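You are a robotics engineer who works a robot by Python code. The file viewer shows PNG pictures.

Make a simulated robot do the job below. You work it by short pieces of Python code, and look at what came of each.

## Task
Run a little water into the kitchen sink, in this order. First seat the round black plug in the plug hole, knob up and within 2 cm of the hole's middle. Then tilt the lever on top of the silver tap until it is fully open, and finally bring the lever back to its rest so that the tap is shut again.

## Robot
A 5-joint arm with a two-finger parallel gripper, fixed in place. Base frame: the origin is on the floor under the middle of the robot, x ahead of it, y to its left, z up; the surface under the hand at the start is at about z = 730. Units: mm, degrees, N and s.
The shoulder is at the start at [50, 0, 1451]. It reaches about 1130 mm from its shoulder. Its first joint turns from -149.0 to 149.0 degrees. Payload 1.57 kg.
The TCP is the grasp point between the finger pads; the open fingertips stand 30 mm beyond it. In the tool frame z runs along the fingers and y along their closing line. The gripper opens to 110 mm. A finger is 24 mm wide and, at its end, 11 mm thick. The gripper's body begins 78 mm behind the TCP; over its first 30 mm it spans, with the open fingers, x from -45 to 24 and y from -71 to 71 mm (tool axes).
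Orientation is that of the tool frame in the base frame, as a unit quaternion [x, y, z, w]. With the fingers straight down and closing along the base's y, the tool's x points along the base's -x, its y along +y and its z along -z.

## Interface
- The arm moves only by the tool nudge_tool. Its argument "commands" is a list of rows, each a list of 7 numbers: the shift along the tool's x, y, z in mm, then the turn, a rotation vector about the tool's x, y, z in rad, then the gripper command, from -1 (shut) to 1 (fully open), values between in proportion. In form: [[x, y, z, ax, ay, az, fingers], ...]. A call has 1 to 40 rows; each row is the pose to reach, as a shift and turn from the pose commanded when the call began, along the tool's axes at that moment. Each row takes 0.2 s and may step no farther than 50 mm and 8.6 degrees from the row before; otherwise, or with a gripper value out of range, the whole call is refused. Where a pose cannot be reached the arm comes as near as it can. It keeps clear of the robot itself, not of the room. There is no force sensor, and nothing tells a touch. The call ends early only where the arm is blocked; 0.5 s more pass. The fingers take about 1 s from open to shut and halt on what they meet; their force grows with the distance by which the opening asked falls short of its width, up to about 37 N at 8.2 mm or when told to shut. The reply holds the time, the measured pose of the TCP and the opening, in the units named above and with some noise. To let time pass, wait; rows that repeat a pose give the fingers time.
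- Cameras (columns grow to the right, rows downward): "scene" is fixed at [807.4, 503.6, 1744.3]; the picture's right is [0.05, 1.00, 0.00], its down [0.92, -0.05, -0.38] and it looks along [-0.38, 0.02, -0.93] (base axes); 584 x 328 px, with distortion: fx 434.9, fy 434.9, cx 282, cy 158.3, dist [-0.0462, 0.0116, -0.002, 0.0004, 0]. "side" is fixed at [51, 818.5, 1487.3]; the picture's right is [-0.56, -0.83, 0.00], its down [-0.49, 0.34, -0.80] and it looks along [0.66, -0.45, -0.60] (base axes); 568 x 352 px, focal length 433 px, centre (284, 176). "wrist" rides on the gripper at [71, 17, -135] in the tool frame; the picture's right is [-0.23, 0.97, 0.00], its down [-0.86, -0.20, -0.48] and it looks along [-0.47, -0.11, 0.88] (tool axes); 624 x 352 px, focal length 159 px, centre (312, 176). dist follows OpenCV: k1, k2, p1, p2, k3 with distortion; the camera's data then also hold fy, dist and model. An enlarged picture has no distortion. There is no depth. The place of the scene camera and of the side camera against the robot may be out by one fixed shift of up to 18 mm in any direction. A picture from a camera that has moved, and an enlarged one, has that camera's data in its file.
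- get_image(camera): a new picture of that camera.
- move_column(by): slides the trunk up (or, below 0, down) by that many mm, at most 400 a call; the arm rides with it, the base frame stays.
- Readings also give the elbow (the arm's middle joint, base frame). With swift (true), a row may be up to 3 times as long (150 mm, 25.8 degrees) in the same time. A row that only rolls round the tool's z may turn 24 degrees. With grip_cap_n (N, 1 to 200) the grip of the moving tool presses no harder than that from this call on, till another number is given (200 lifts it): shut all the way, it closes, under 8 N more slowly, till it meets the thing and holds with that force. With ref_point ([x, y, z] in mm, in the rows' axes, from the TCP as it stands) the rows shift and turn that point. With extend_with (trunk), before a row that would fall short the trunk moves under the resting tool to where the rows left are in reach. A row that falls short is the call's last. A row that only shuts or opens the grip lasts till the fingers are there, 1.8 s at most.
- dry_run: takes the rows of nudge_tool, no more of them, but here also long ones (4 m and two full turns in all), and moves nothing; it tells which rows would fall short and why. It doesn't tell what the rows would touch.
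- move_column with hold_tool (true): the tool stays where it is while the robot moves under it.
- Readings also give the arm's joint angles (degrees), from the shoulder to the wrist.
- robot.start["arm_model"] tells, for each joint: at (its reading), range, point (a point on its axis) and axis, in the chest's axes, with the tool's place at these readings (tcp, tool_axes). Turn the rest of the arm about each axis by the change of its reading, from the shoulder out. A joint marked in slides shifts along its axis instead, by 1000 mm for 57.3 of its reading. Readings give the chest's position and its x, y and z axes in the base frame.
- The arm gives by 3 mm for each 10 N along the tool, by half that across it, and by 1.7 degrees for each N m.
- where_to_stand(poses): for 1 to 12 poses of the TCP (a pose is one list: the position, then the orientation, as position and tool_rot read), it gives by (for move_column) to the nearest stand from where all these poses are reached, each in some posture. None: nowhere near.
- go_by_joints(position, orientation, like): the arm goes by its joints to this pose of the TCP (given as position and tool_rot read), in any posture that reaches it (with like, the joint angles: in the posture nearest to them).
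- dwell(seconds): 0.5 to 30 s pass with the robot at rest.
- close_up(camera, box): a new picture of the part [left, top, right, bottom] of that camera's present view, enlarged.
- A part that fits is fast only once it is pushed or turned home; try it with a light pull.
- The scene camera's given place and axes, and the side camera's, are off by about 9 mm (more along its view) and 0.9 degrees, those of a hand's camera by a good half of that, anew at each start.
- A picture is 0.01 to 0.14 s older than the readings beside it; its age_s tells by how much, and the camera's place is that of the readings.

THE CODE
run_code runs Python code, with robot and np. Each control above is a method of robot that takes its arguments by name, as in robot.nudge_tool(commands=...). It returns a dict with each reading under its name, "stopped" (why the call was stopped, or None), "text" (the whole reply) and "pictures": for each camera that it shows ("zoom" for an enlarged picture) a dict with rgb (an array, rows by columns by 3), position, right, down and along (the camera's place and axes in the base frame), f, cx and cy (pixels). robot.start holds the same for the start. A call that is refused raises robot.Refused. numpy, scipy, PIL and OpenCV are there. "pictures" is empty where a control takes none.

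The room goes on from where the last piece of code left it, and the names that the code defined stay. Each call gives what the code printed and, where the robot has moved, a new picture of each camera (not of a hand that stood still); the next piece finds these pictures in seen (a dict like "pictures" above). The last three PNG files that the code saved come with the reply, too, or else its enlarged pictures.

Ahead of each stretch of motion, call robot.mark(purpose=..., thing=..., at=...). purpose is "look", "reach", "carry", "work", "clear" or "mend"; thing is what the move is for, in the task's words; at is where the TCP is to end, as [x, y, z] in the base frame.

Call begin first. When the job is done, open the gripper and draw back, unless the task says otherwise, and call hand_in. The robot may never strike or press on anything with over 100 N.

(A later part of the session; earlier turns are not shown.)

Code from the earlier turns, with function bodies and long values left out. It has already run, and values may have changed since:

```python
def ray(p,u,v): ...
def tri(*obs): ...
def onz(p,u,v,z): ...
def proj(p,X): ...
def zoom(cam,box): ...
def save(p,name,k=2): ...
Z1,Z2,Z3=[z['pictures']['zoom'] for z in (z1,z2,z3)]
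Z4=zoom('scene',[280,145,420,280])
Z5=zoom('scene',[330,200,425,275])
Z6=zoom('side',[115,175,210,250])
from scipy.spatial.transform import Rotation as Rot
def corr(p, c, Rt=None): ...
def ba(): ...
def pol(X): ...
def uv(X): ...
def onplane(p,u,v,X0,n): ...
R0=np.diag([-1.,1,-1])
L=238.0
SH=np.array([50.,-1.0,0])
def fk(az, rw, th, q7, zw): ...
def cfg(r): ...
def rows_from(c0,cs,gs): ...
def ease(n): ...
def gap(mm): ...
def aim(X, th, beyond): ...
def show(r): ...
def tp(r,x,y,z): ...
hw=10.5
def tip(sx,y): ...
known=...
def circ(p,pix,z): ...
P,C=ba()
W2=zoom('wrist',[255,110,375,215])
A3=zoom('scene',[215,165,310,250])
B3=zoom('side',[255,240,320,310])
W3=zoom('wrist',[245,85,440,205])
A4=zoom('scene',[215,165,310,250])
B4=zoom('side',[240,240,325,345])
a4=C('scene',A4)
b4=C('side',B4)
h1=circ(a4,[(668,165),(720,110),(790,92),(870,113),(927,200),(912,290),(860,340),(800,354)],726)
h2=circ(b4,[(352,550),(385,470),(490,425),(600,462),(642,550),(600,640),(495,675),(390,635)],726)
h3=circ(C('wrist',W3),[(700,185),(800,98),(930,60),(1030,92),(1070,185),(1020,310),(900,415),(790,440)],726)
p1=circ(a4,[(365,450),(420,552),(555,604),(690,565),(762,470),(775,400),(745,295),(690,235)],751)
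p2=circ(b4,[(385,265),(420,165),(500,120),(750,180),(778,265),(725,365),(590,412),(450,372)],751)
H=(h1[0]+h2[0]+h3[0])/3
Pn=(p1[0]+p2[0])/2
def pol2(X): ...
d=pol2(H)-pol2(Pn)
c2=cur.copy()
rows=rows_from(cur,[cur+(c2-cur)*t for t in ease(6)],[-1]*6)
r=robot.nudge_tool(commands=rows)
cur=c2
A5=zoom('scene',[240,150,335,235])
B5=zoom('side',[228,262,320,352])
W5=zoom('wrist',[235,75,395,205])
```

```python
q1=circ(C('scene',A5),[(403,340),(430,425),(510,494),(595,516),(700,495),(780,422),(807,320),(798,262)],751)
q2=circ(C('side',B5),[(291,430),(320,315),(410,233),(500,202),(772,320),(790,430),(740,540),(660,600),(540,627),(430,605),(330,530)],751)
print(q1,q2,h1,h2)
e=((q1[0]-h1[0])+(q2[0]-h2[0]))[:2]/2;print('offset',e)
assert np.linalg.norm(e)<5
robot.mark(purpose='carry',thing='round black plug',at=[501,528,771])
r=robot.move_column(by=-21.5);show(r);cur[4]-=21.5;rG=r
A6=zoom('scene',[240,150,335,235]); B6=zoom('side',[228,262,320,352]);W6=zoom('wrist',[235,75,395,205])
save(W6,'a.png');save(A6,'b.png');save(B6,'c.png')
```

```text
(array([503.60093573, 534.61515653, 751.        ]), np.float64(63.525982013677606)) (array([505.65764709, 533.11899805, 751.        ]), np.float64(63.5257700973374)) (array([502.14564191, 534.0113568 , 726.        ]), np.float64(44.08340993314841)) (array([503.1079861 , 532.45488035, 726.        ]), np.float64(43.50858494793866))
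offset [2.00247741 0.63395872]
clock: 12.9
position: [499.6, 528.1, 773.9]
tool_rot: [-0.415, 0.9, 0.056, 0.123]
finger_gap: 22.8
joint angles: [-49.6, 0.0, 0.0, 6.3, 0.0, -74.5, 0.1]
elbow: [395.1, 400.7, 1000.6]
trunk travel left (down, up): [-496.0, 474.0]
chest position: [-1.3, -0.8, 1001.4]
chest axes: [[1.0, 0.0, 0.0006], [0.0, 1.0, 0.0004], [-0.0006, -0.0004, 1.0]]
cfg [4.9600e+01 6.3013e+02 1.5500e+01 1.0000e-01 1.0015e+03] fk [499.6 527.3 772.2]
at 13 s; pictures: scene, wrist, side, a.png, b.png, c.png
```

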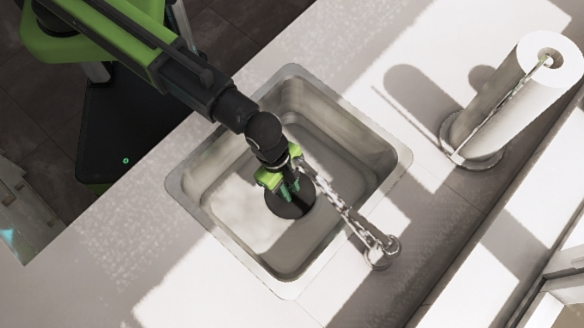

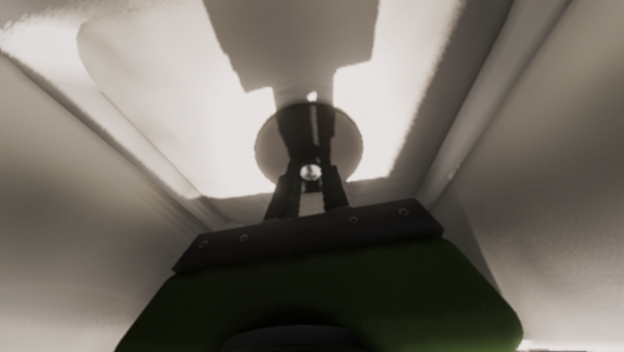

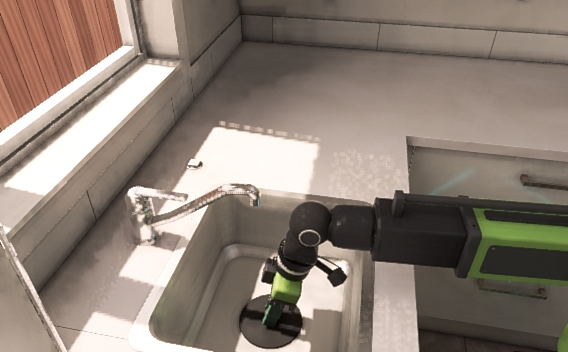

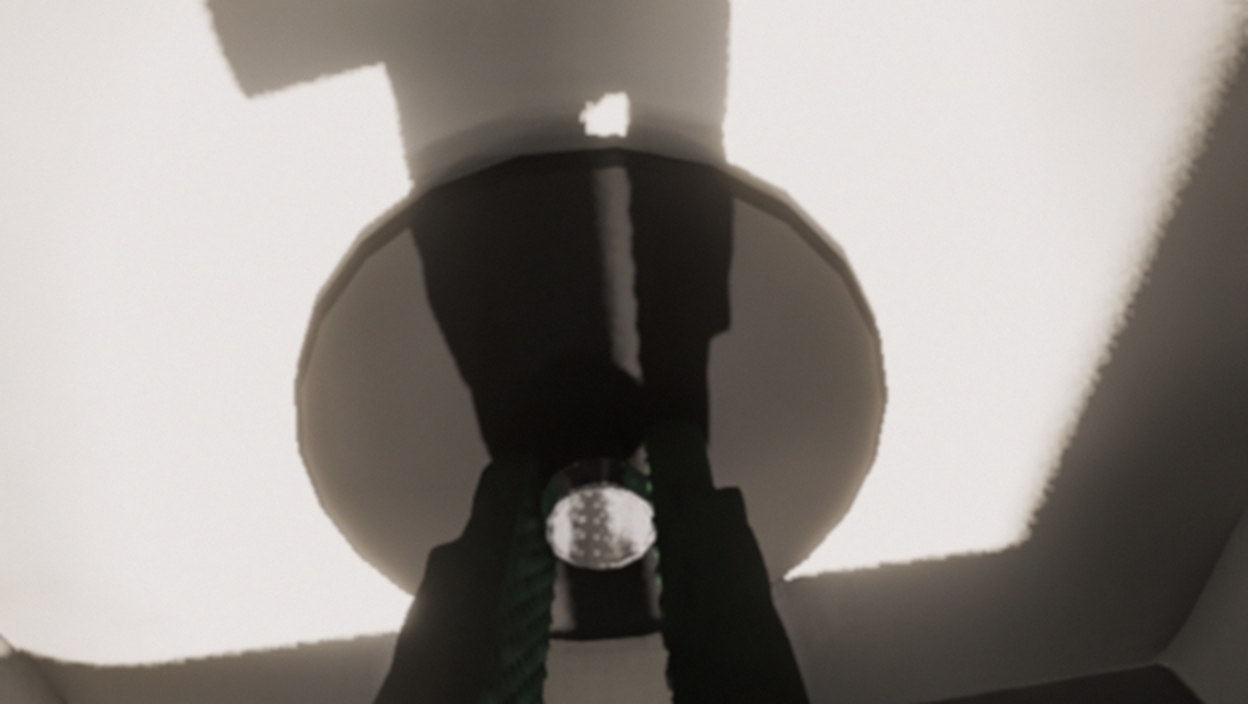

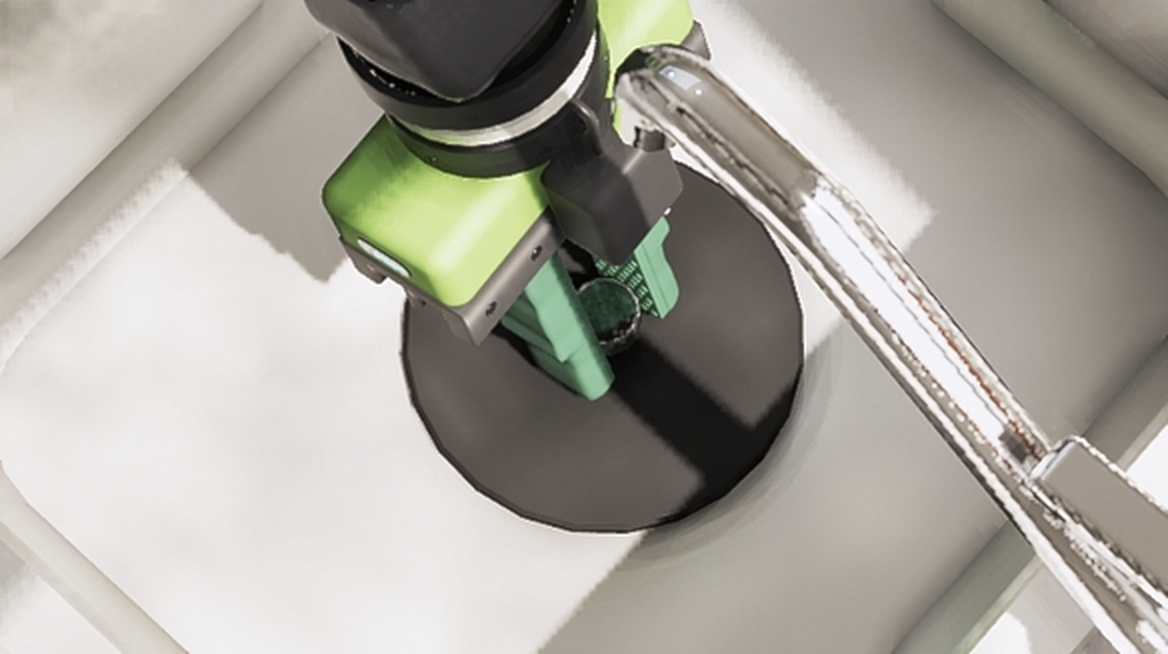

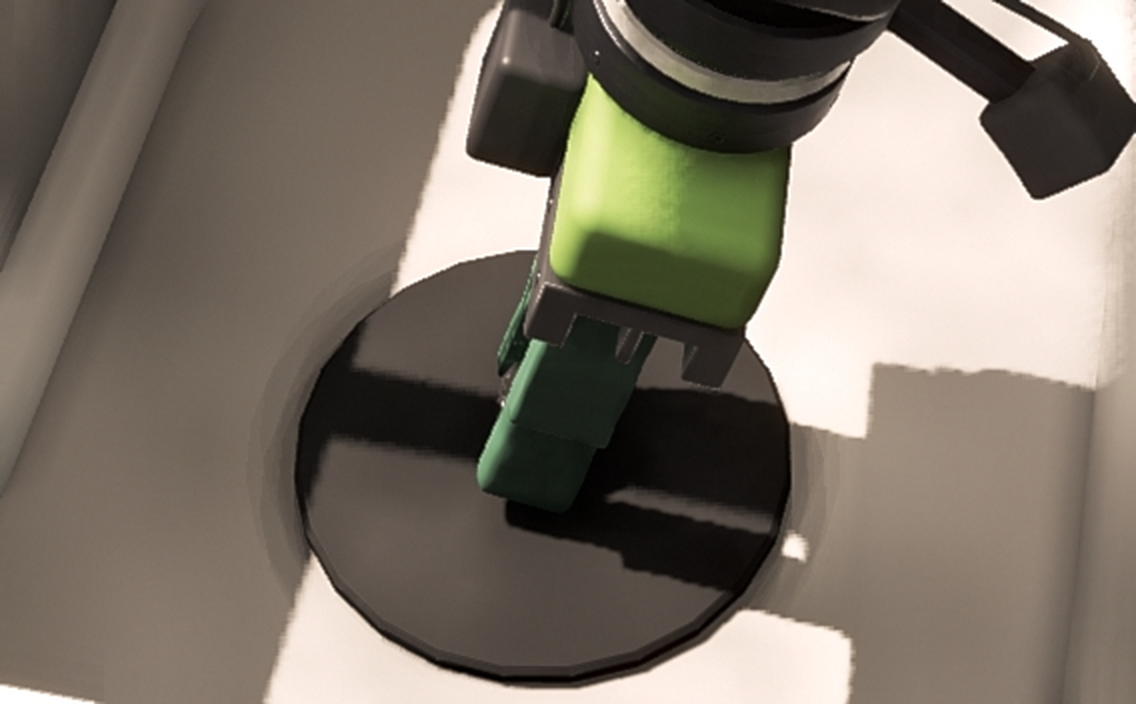

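```python
robot.mark(purpose='clear',thing='round black plug',at=[500,527,852])
r=robot.nudge_tool(commands=[[0,0,0,0,0,0,gap(66)]]);show(r)
r=robot.move_column(by=80);show(r);cur[4]+=80;rH=r
A7=zoom('scene',[240,150,335,235]); B7=zoom('side',[220,180,350,352]);W7=zoom('wrist',[235,55,395,185])
save(W7,'a.png');save(A7,'b.png');save(B7,'c.png')
z5=C('scene',Z5);z6=C('side',Z6);z3=C('side',Z3);z4=C('scene',Z4)
ang=np.arctan2(*(P['cap']-P['outlet'])[[1,0]]);print('tap dir',np.degrees(ang),np.degrees(np.arctan2(*(P['cap']-P['ltip'])[[1,0]])))
U=np.array([np.cos(ang),np.sin(ang),0]); V=np.array([-np.sin(ang),np.cos(ang),0])
for n in P: print(n,uv(P[n]))
for u,v in [(355,58),(305,103),(712,355),(665,420),(520,205),(470,280)]: print('lever',uv(onz(z5,u/2,v/2,1011)))
for u,v in [(320,210),(520,420),(545,345)]: print('spout',uv(onz(z5,u/2,v/2,970)))
for u,v in [(400,163),(437,137),(340,110),(372,80)]: print('spout',uv(onz(z4,u/2,v/2,1042)))
```

```text
clock: 13.6
position: [499.9, 527.9, 771.6]
tool_rot: [-0.415, 0.901, 0.052, 0.12]
finger_gap: 66.5
joint angles: [-49.7, 0.0, 0.0, 6.4, -0.3, -75.1, 0.2]
elbow: [393.9, 406.6, 999.2]
joints allow a turn about the tool's z of: [170.0, -170.0]
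trunk travel left (down, up): [-496.0, 474.0]
chest position: [-0.8, -0.4, 1001.4]
chest axes: [[1.0, 0.0, 0.0001], [0.0, 1.0, 0.0], [-0.0001, 0.0, 1.0]]
cfg [4.9700e+01 6.3188e+02 1.4900e+01 2.0000e-01 1.0015e+03] fk [498.3 527.6 771.5]
clock: 15.0
position: [499.2, 528.0, 851.3]
tool_rot: [-0.415, 0.9, 0.053, 0.12]
finger_gap: 66.5
joint angles: [-49.7, 0.0, 0.0, 6.4, -0.2, -75.0, 0.2]
elbow: [394.6, 404.8, 1081.0]
trunk travel left (down, up): [-576.0, 394.0]
chest position: [-0.5, 0.2, 1080.2]
chest axes: [[1.0, 0.0, 0.0001], [0.0, 1.0, -0.0001], [-0.0001, 0.0001, 1.0]]
cfg [4.9700e+01 6.3188e+02 1.5000e+01 2.0000e-01 1.0803e+03] fk [498.5 527.9 850.4]
tap dir 45.238739741160465 45.10492005679878
knob [688.  -41.5 757. ]
hole [697.4  54.2 724.8]
plug [688.4 -40.6 729.7]
cap [ 939.7   30.5 1008.9]
root [ 935.7   30.4 1012. ]
ltip [ 847.8   30.8 1014.1]
base [941.   31.  901.1]
outlet [ 726.1   30.5 1014.3]
sptop [ 773.5   30.9 1047.7]
lever [ 846.9   39.  1011. ]
lever [ 845.2   24.8 1011. ]
lever [ 937.2   38.1 1011. ]
lever [ 937.8   21.6 1011. ]
lever [ 890.6   37.  1011. ]
lever [ 892.2   18.3 1011. ]
spout [859.7  21.  970. ]
spout [918.1  13.8 970. ]
spout [912.6  29.7 970. ]
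spout [ 767.7   23.2 1042. ]
spout [ 771.3   39.6 1042. ]
spout [ 738.5   24.4 1042. ]
spout [ 739.7   40.9 1042. ]
at 15 s; pictures: scene, wrist, side, a.png, b.png, c.png
```

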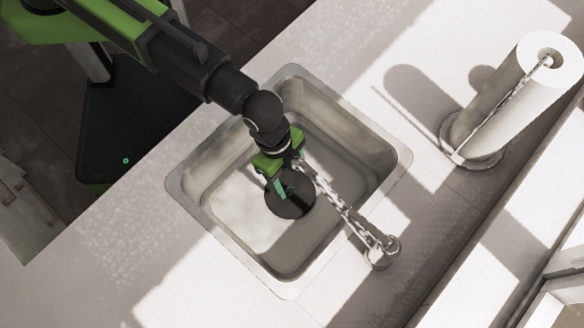

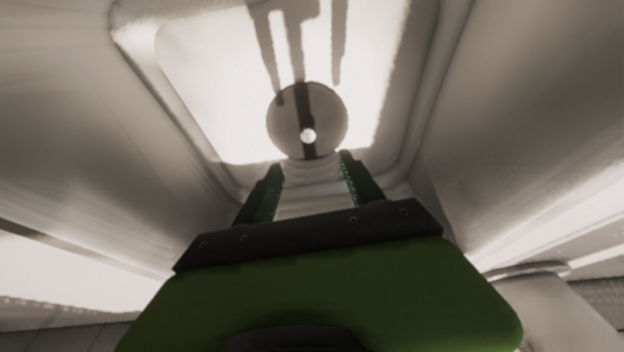

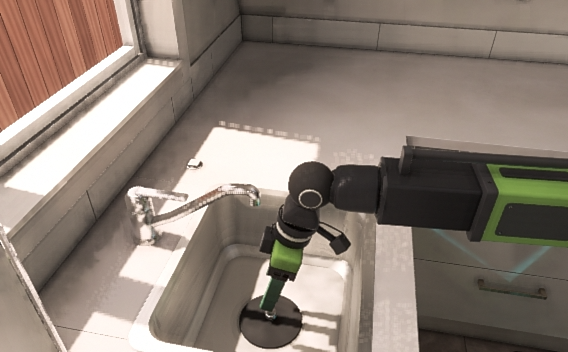

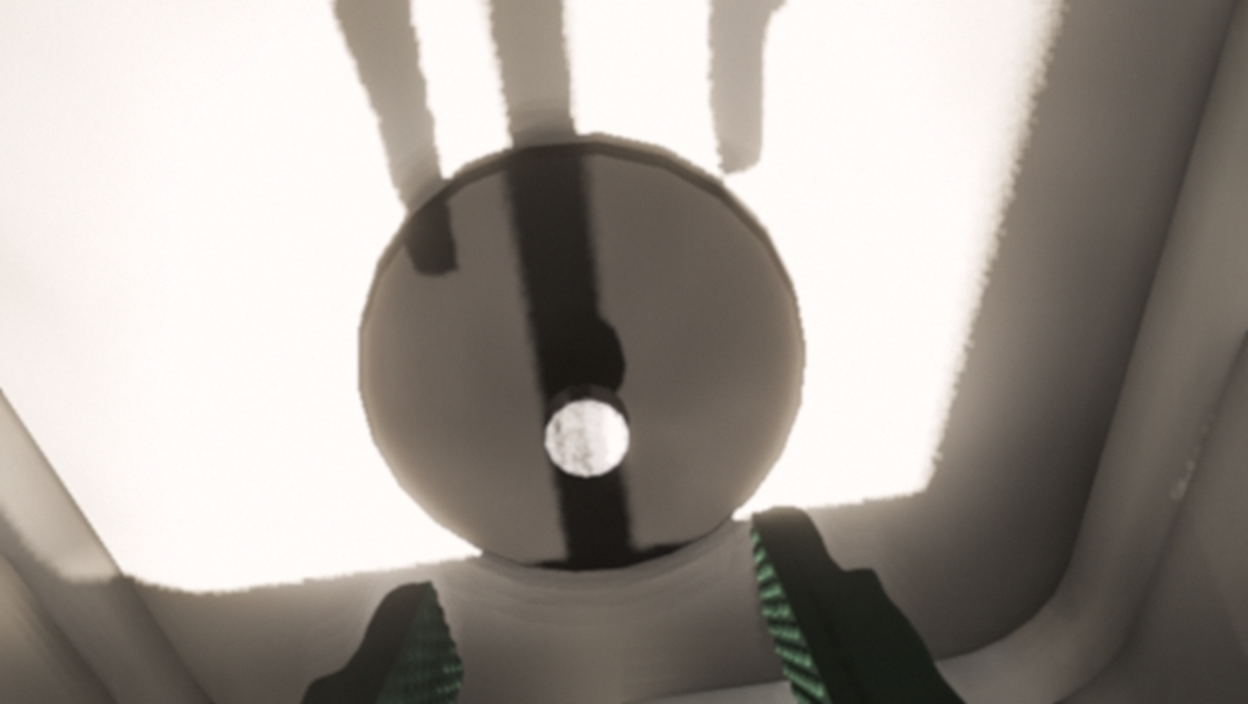

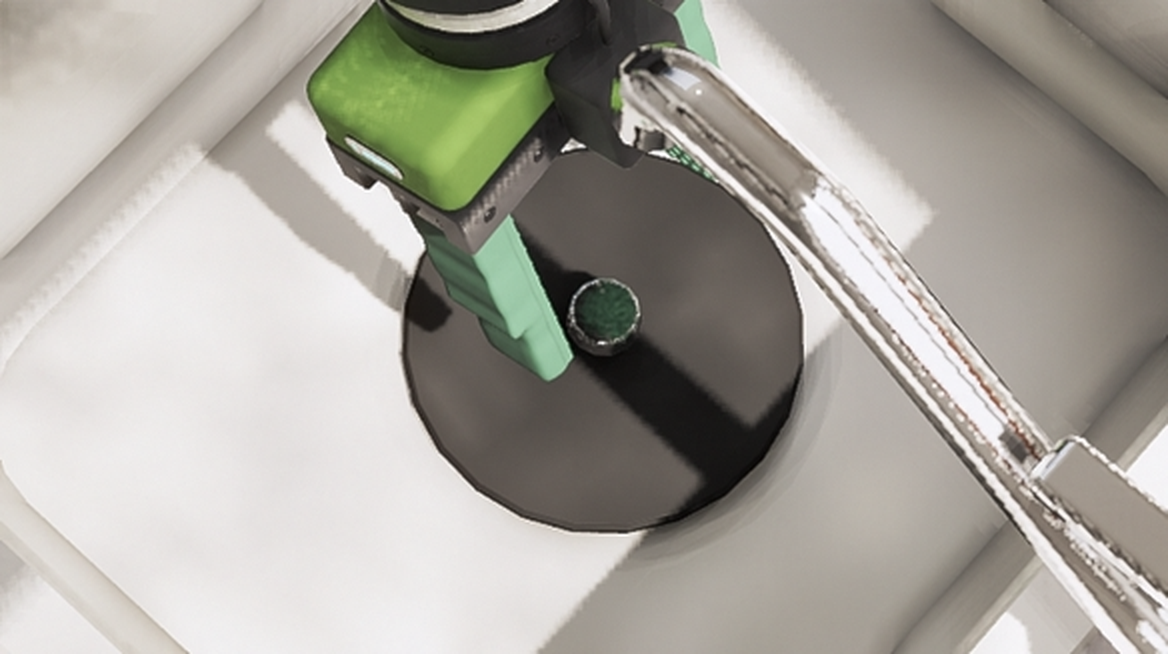

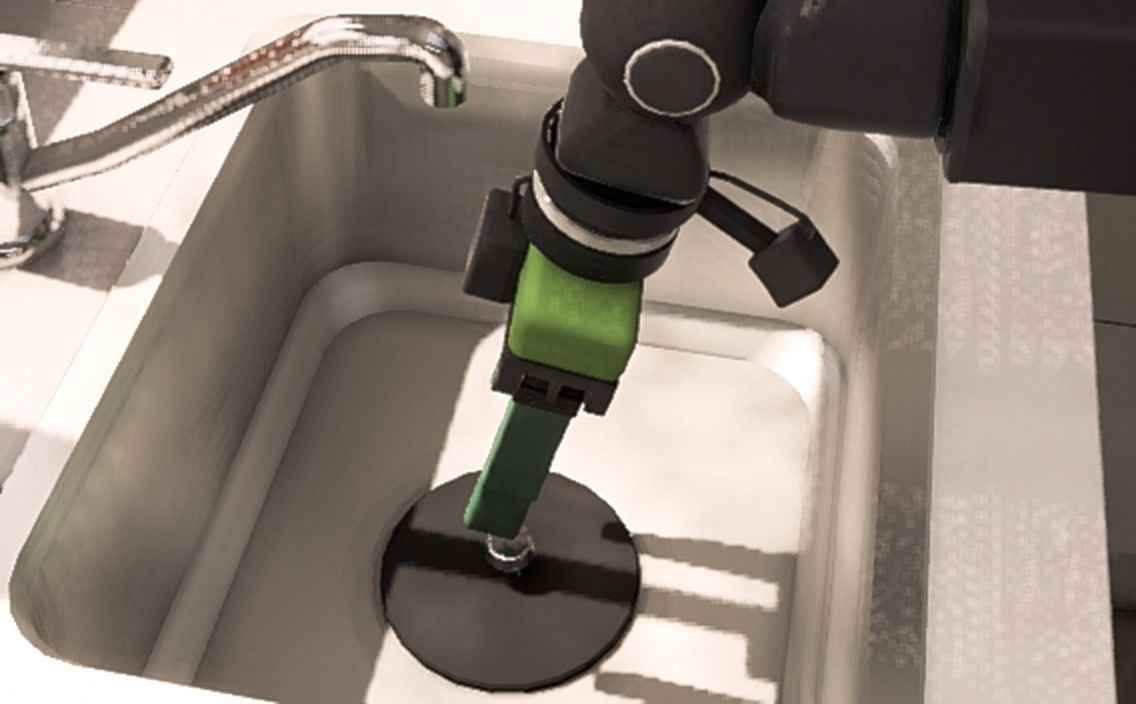

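```python
q3=circ(C('scene',A7),[(402,350),(430,440),(510,511),(610,533),(700,510),(775,440),(804,340),(790,265),(580,153)],730)
print('plug',q3,'hole',h1)
def X_(u,v,z): return np.array([50,0,0])+u*U+v*V+[0,0,z]
def prof(p,u,v,Vv): return uv(onplane(p,u/2,v/2,X_(0,Vv,0),V))
for nm,u,v,Vv in [('far top root',350,118,22),('far top tip',797,174,22),('far top mid',570,144,22),('near bottom root',330,192,38),('near bottom mid',570,227,38),('near bottom tip',775,252,38),('end',813,200,25)]:
    print(nm,prof(z6,u,v,Vv))
for nm,u,v in [('top',500,382),('top',650,340),('top',780,272),('top',960,182),('top',1130,97),('bot',490,484),('bot',675,432),('bot',830,362),('bot',1000,285)]:
    print(nm,prof(z6,u,v,30.5))
for nm,u,v in [('top',385,80),('top',455,79),('top',495,100),('front',503,130)]:
    print(nm,prof(z3,2*u,2*v,30.5))
```

```text
plug (array([503.60150809, 534.83368346, 730.        ]), np.float64(63.736395559598755)) hole (array([502.14564191, 534.0113568 , 726.        ]), np.float64(44.08340993314841))
far top root [ 937.2   22.  1011.6]
far top tip [ 849.    22.  1011.4]
far top mid [ 893.3   22.  1011.8]
near bottom root [ 934.4   38.  1007. ]
near bottom mid [ 887.5   38.  1005.9]
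near bottom tip [ 847.9   38.  1006.1]
end [ 845.2   25.  1008.2]
top [914.   30.5 956.4]
top [880.6  30.5 972.8]
top [851.5  30.5 994.4]
top [ 813.4   30.5 1021.8]
top [ 779.5   30.5 1046.2]
bot [921.5  30.5 928. ]
bot [879.4  30.5 949.2]
bot [844.7  30.5 973.2]
bot [808.5  30.5 998.1]
top [ 774.3   30.5 1050.2]
top [ 738.7   30.5 1056. ]
top [ 719.2   30.5 1045.8]
front [ 715.8   30.5 1027.3]
at 15 s; pictures: none, as the robot has not moved
```

```python
YAW=np.degrees(ang)
def fk2(Uw,Vw,th,yaw,zw):
    R=Rot.from_euler('z',yaw,degrees=True).as_matrix()@Rot.from_euler('y',-th,degrees=True).as_matrix()@R0
    return X_(Uw,Vw,zw)+L*R[:,2],R
def rows2(c0,cs,gs):
    p0,Ra=fk2(*c0);out=[]
    for c,g in zip(cs,gs):
        p,R=fk2(*c);out.append([float(x) for x in list(Ra.T@(p-p0))+list(Rot.from_matrix(Ra.T@R).as_rotvec())+[g]])
    return out
def cfg2(r):
    R=Rot.from_quat(r['tool_rot']).as_matrix();W=np.array(r['position'])-L*R[:,2]
    return np.array([*uv(W)[:2],np.degrees(np.arctan2(R[:,2]@U,-R[2,2])),np.degrees(np.arctan2(-R[0,1],R[1,1])),W[2]]).round(1)
p,R=fk(*cur);W=p-L*R[:,2]
k=np.array([uv(W)[0],uv(W)[1],15,cur[0],cur[4]]);print(k,cfg2(rH))
k1=np.array([603,30,15,YAW,k[4]])
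rows=rows2(k,[k+(k1-k)*t for t in ease(4)],[gap(66)]*4)
t=robot.dry_run(commands=rows)['text'];print(t);assert 'every' in t
kg=np.array([734,30,30,YAW,1232.0])
robot.mark(purpose='reach',thing='lever on top of the silver tap',at=[float(x) for x in fk2(*kg)[0]])
r=robot.nudge_tool(commands=rows);print(r['text'],cfg2(r));k=k1
assert r['stopped'] is None and cfg2(r)[0]<607
r=robot.move_column(by=float(kg[4]-k[4]));print(r['text'],cfg2(r));k[4]=kg[4];rI=r
W8=zoom('wrist',[230,100,400,215]); B8=zoom('side',[110,90,350,260]);A8=zoom('scene',[230,90,420,275])
save(W8,'a.png');save(A8,'b.png');save(B8,'c.png')
```

```text
[ 629.5          46.7          15.           49.53637363 1081.5       ] [ 629.4   49.2   15.1   49.5 1081.1]
every row is in reach
clock: 16.3
position: [496.3, 494.1, 851.3]
tool_rot: [-0.382, 0.915, 0.049, 0.122]
finger_gap: 66.5
joint angles: [-48.3, 0.0, 0.0, 4.8, -0.9, -75.0, 3.1]
elbow: [387.2, 375.2, 1080.5]
joints allow a turn about the tool's z of: [170.0, -170.0]
trunk travel left (down, up): [-576.0, 394.0]
chest position: [-0.5, 0.1, 1079.9]
chest axes: [[1.0, 0.0, 0.0001], [0.0, 1.0, 0.0], [-0.0001, 0.0, 1.0]] [ 603.1   31.8   15.1   45.3 1081.1]
clock: 18.4
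position: [496.1, 494.0, 1001.2]
tool_rot: [-0.382, 0.915, 0.049, 0.121]
finger_gap: 66.5
joint angles: [-48.3, 0.0, 0.0, 4.8, -0.9, -75.0, 3.1]
elbow: [383.8, 375.9, 1232.1]
trunk travel left (down, up): [-726.0, 244.0]
chest position: [-0.1, -1.1, 1231.8]
chest axes: [[1.0, 0.0, 0.0002], [0.0, 1.0, 0.0], [-0.0002, 0.0, 1.0]] [ 603.3   31.7   15.    45.3 1231.1]
at 18 s; pictures: scene, wrist, side, a.png, b.png, c.png
```

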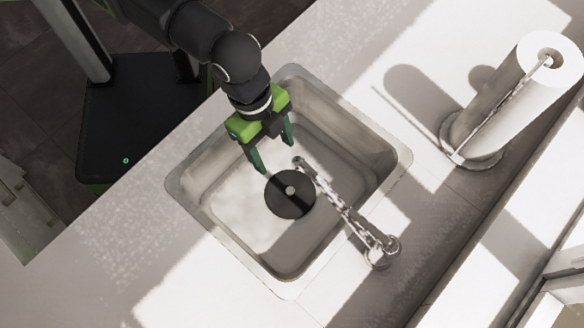

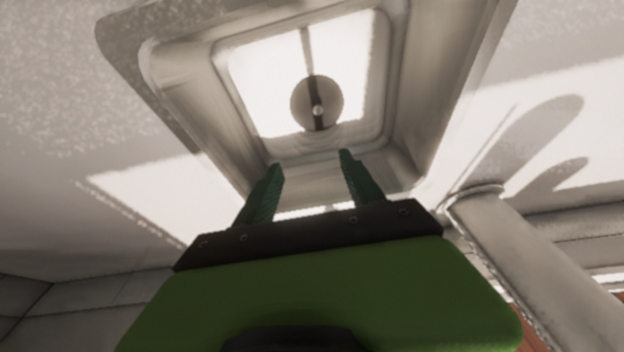

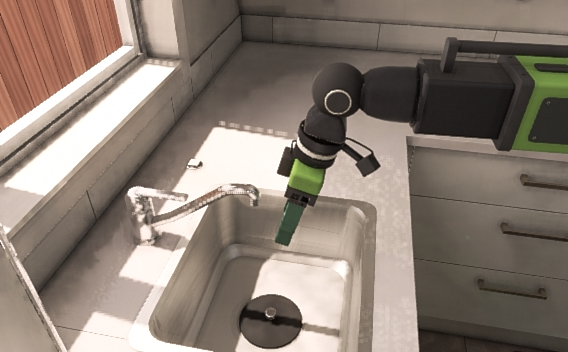

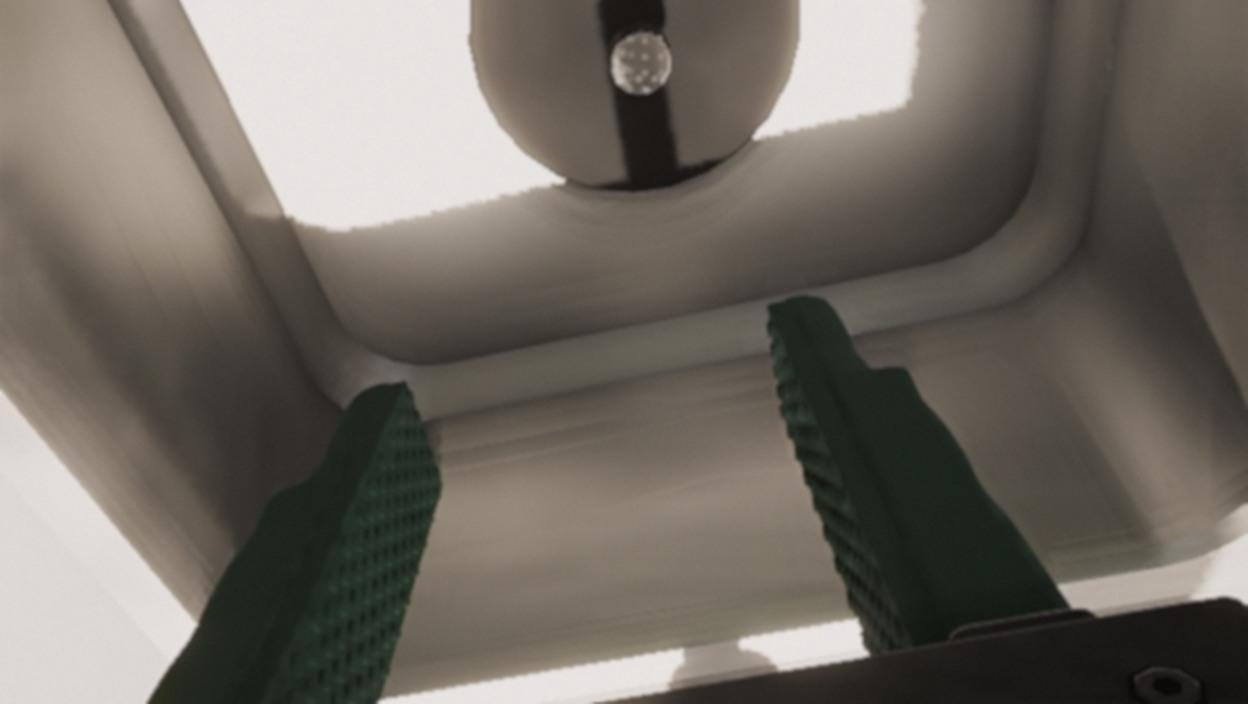

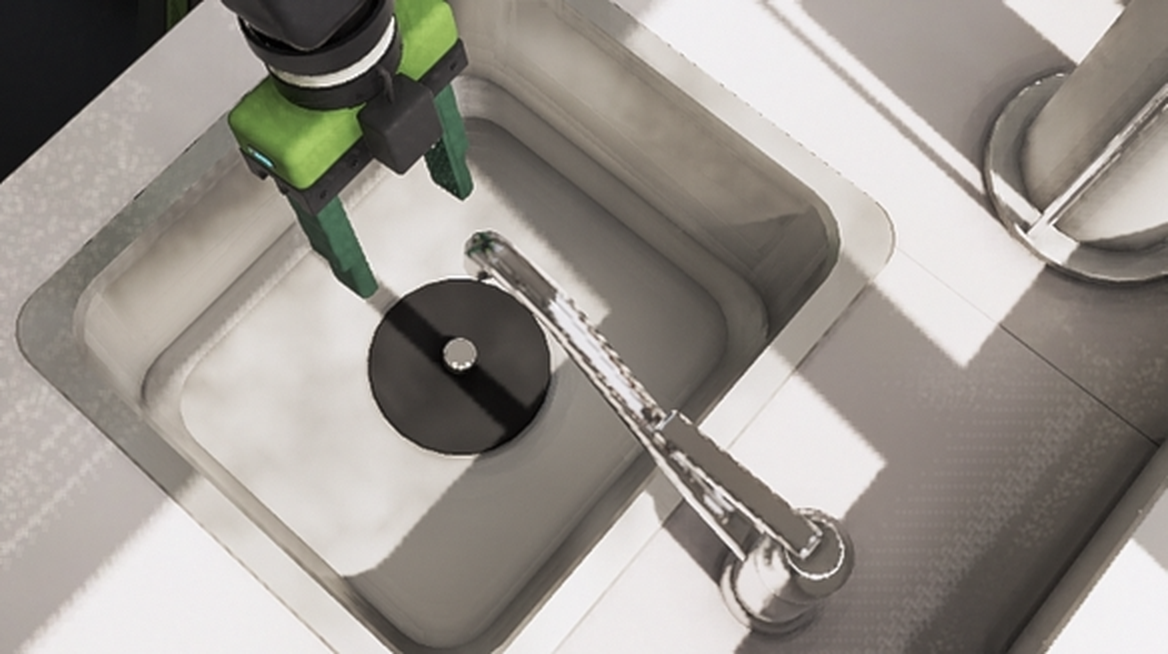

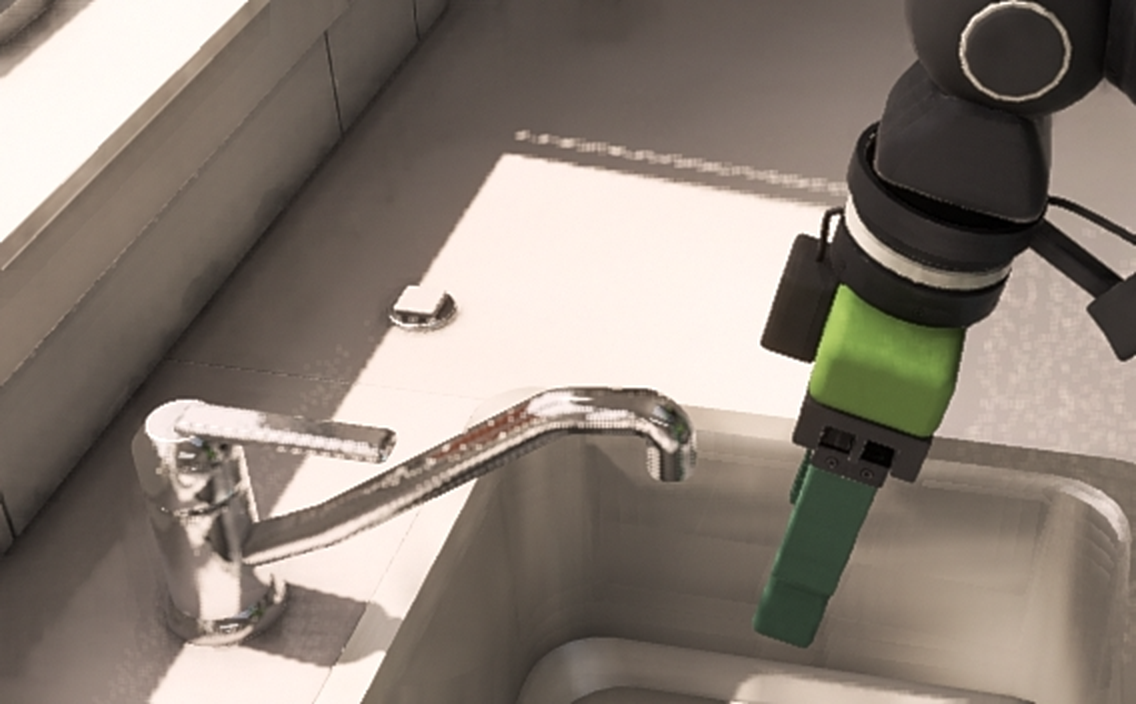

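```python
new=[('scene',A8,377/2,288/2,tp(rI,-hw,-33.2,30)),('scene',A8,464/2,200/2,tp(rI,-hw,33.2,30)),('side',B8,753/2,627/2,tp(rI,-hw,43.2,30)),('side',B8,808/2,647/2,tp(rI,hw,43.2,30))]
for c,p,u,v,X in new: print(c,((proj(C(c,p),X)-[u,v])/p['f']*np.linalg.norm(X-p['position'])).round(1))
known+=new
P,C=ba()
for n in P: print(n,uv(P[n]))
b8=C('side',B8)
print('body corners',prof(b8,793,440,31.7+56),prof(b8,915,483,31.7+56),uv(tp(rI,24,56,-78)))
```

```text
scene [0.4 0.1]
scene [-2.9  1.9]
side [1.  2.5]
side [-0.7  1.1]
cost 50.568970023585344 
 [[-0.73  0.58 -3.86 -0.54  0.24 -0.13]
 [ 1.88 -0.01  3.78 -0.25 -0.13 -0.19]
 [ 0.85 -2.88 -0.56 -0.01  0.31  0.05]] [ 3.4 -9.6  1.1]
knob [564.2 459.  756.5] [0.7 0.6 1.5]
hole [502.6 533.  724.3] [0.6 0.7 1.4]
plug [563.9 459.9 729.2] [0.7 0.6 1.6]
cap [ 689.2  689.4 1008.5] [1.4 1.  1.6]
root [ 686.5  686.4 1011.6] [1.4 1.  1.6]
ltip [ 624.7  624.1 1013.6] [1.1 0.9 1.4]
base [689.9 690.4 900.7] [1.3 0.9 1.8]
outlet [ 539.5  537.1 1013.5] [0.9 0.8 1.3]
sptop [ 572.4  571.2 1047.1] [1.  0.8 1.3]
knob [688.  -41.9 756.5]
hole [697.2  53.9 724.3]
plug [688.4 -41.  729.2]
cap [ 939.6   31.6 1008.5]
root [ 935.6   31.4 1011.6]
ltip [ 847.8   31.4 1013.6]
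base [940.8  31.8 900.7]
outlet [ 726.    30.7 1013.5]
sptop [ 773.4   31.3 1047.1]
body corners [ 665.3   87.7 1086.1] [ 621.8   87.7 1073.4] [ 621.5   87.2 1070.2]
at 18 s; pictures: none, as the robot has not moved
```

```python
kg=np.array([734,29.5,30,YAW,k[4]])
n=9;e=ease(n);cs=[]
for t in e:
    c=k+(kg-k)*t;c[2]=15+15*(1-(1-t)**1.5);cs.append(c)
gs=[gap(66)]*5+[gap(x) for x in (60,54,49,46)]
rows=rows2(k,cs,gs)
for c in cs:
    p,R=fk2(*c);print(uv(p+R@[24,0,-78]),uv(p+R@[76,0,-138]),uv(p+R@[0,0,30]))
t=robot.dry_run(commands=rows)['text'];print(t);assert 'every' in t
r=robot.nudge_tool(commands=rows);print(r['text'],cfg2(r));k=kg;rJ=r
W9=zoom('wrist',[250,110,380,215]); B9=zoom('side',[115,160,225,250]);A9=zoom('scene',[310,180,425,275])
save(W9,'a.png');save(A9,'b.png');save(B9,'c.png')
```

```text
[ 635.3   30.  1071.8] [ 568.3   30.  1114.5] [689.1  30.  975.2]
[ 654.5   29.9 1072.8] [ 586.    29.9 1112.9] [711.9  29.9 978.2]
[ 677.1   29.9 1074.1] [ 607.    29.9 1111.3] [738.5  29.9 982. ]
[ 701.4   29.8 1075.7] [ 629.7   29.8 1110. ] [766.5  29.8 986.3]
[ 725.5   29.7 1077.5] [ 652.6   29.7 1108.9] [794.   29.7 990.6]
[ 748.    29.6 1079.1] [ 674.1   29.6 1108.2] [819.3  29.6 994.5]
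[ 767.5   29.6 1080.3] [ 693.    29.6 1107.7] [840.7  29.6 997.4]
[ 782.9   29.5 1081.1] [ 708.    29.5 1107.5] [857.3  29.5 999.2]
[ 793.2   29.5 1081.4] [ 718.2   29.5 1107.4] [868.   29.5 999.9]
every row is in reach
clock: 20.6
position: [628.6, 626.7, 1025.6]
tool_rot: [-0.373, 0.892, 0.098, 0.238]
finger_gap: 45.6
joint angles: [-47.7, 0.0, 0.0, 12.3, -1.6, -60.2, 2.8]
elbow: [478.9, 469.6, 1233.0]
joints allow a turn about the tool's z of: [170.0, -170.0]
trunk travel left (down, up): [-726.0, 244.0]
chest position: [-0.0, -1.0, 1231.7]
chest axes: [[1.0, 0.0, 0.0001], [0.0, 1.0, -0.0001], [-0.0001, 0.0001, 1.0]] [ 734.1   30.8   29.8   45.3 1232.1]
at 21 s; pictures: scene, wrist, side, a.png, b.png, c.png
```

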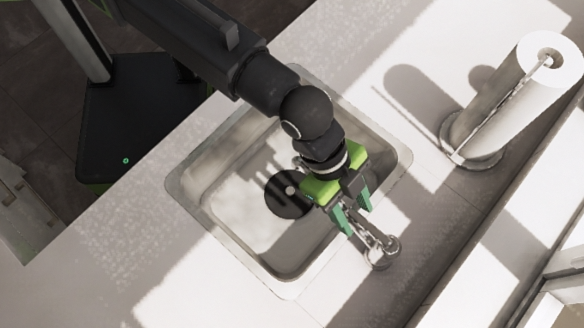

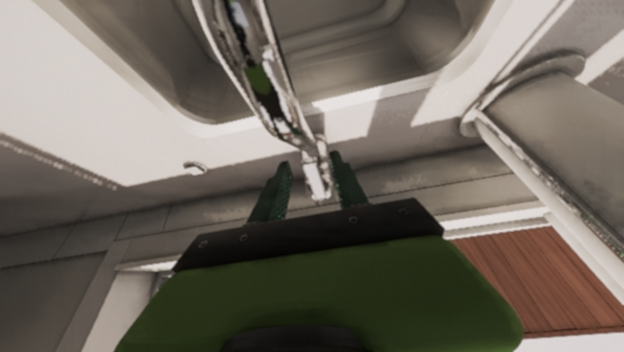

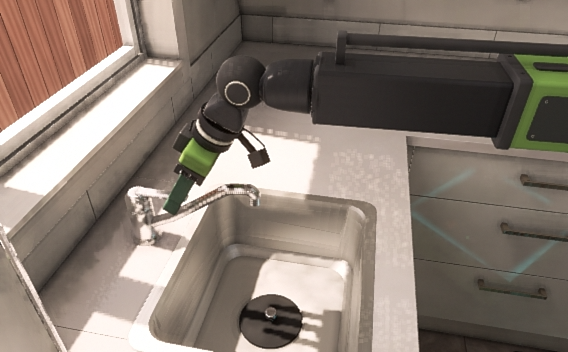

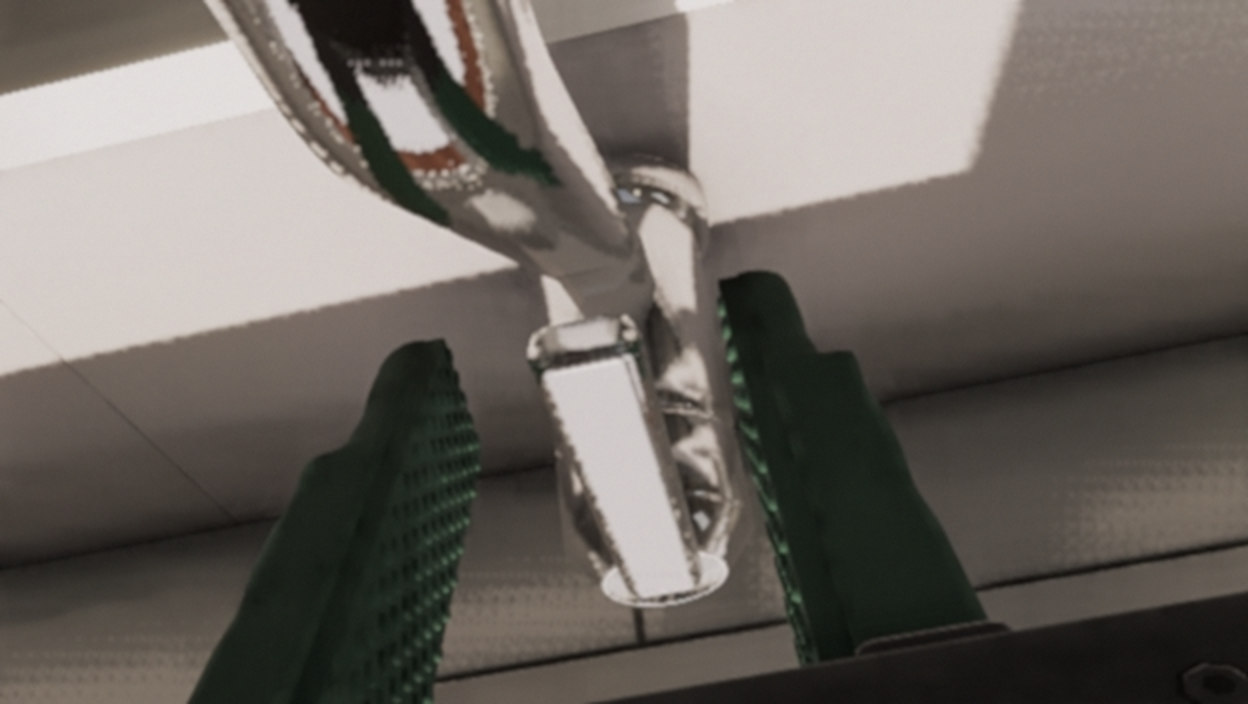

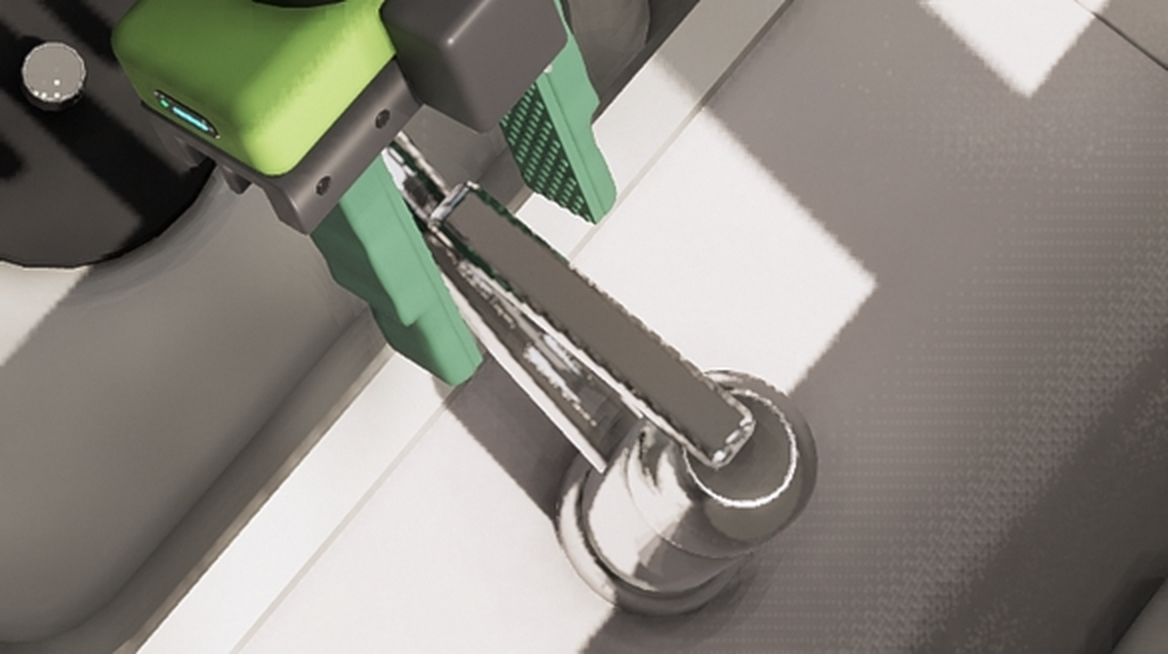

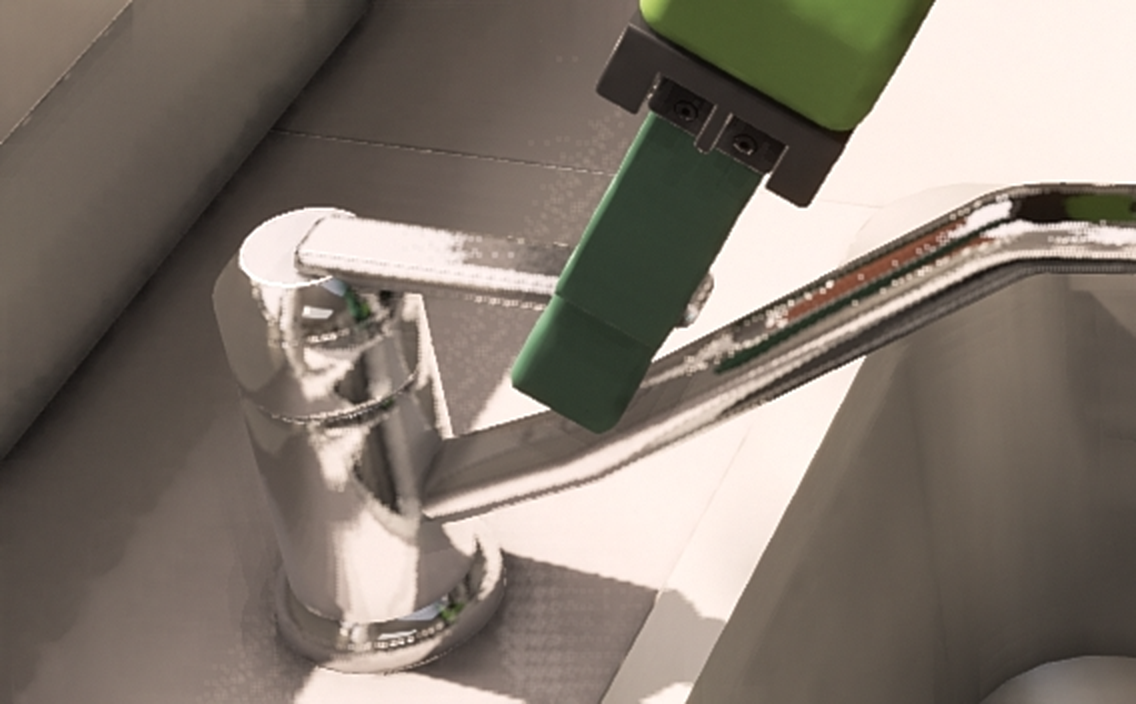

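```python
w9=C('wrist',W9);a9=C('scene',A9);b9=C('side',B9);z6=C('side',Z6)
Xt,e_=tri((w9,585/2,338/2),(a9,450/2,205/2),(z6,795/2,212/2));print(uv(Xt),e_)
Rj=Rot.from_quat(rJ['tool_rot']).as_matrix();print('lever end in tool',(Rj.T@(Xt-rJ['position'])).round(1))
Xc,e_=tri((w9,664/2,580/2),(a9,740/2,448/2),(b9,302/2,247/2));print('cap',uv(Xc),e_)
print('finger corners seen',prof(b9,512,383,64),prof(b9,603,434,64),'model',uv(tp(rJ,-hw,33,30)),uv(tp(rJ,hw,33,30)))
robot.mark(purpose='reach',thing='lever on top of the silver tap',at=[float(x) for x in rJ['position']])
r=robot.nudge_tool(commands=[[0,0,0,0,0,0,-1]],grip_cap_n=14);print(r['text'],cfg2(r));rK=r
W10=zoom('wrist',[250,110,380,215]); B10=zoom('side',[115,160,225,250]);A10=zoom('scene',[310,180,425,275])
save(W10,'a.png');save(A10,'b.png');save(B10,'c.png')
```

```text
[ 846.3   32.3 1009.7] [1.0, 0.8, 0.3]
lever end in tool [13.2  1.8 10.7]
cap [ 939.5   31.4 1008.3] [0.2, 0.5, 0.6]
finger corners seen [ 876.5   64.  1006.5] [857.7  64.  995.1] model [ 876.4   63.4 1004.7] [858.2  63.4 994.3]
clock: 23.4
position: [628.7, 627.8, 1025.5]
tool_rot: [-0.37, 0.893, 0.1, 0.238]
finger_gap: 18.1
joint angles: [-47.7, 0.0, 0.0, 12.3, -1.4, -60.1, 3.0]
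elbow: [477.4, 474.6, 1230.2]
joints allow a turn about the tool's z of: [170.0, -170.0]
trunk travel left (down, up): [-726.0, 244.0]
chest position: [0.7, 0.5, 1232.5]
chest axes: [[1.0, 0.0, 0.0003], [0.0, 1.0, -0.0003], [-0.0003, 0.0003, 1.0]] [ 734.6   31.    29.9   45.  1231.8]
at 23 s; pictures: scene, wrist, side, a.png, b.png, c.png
```

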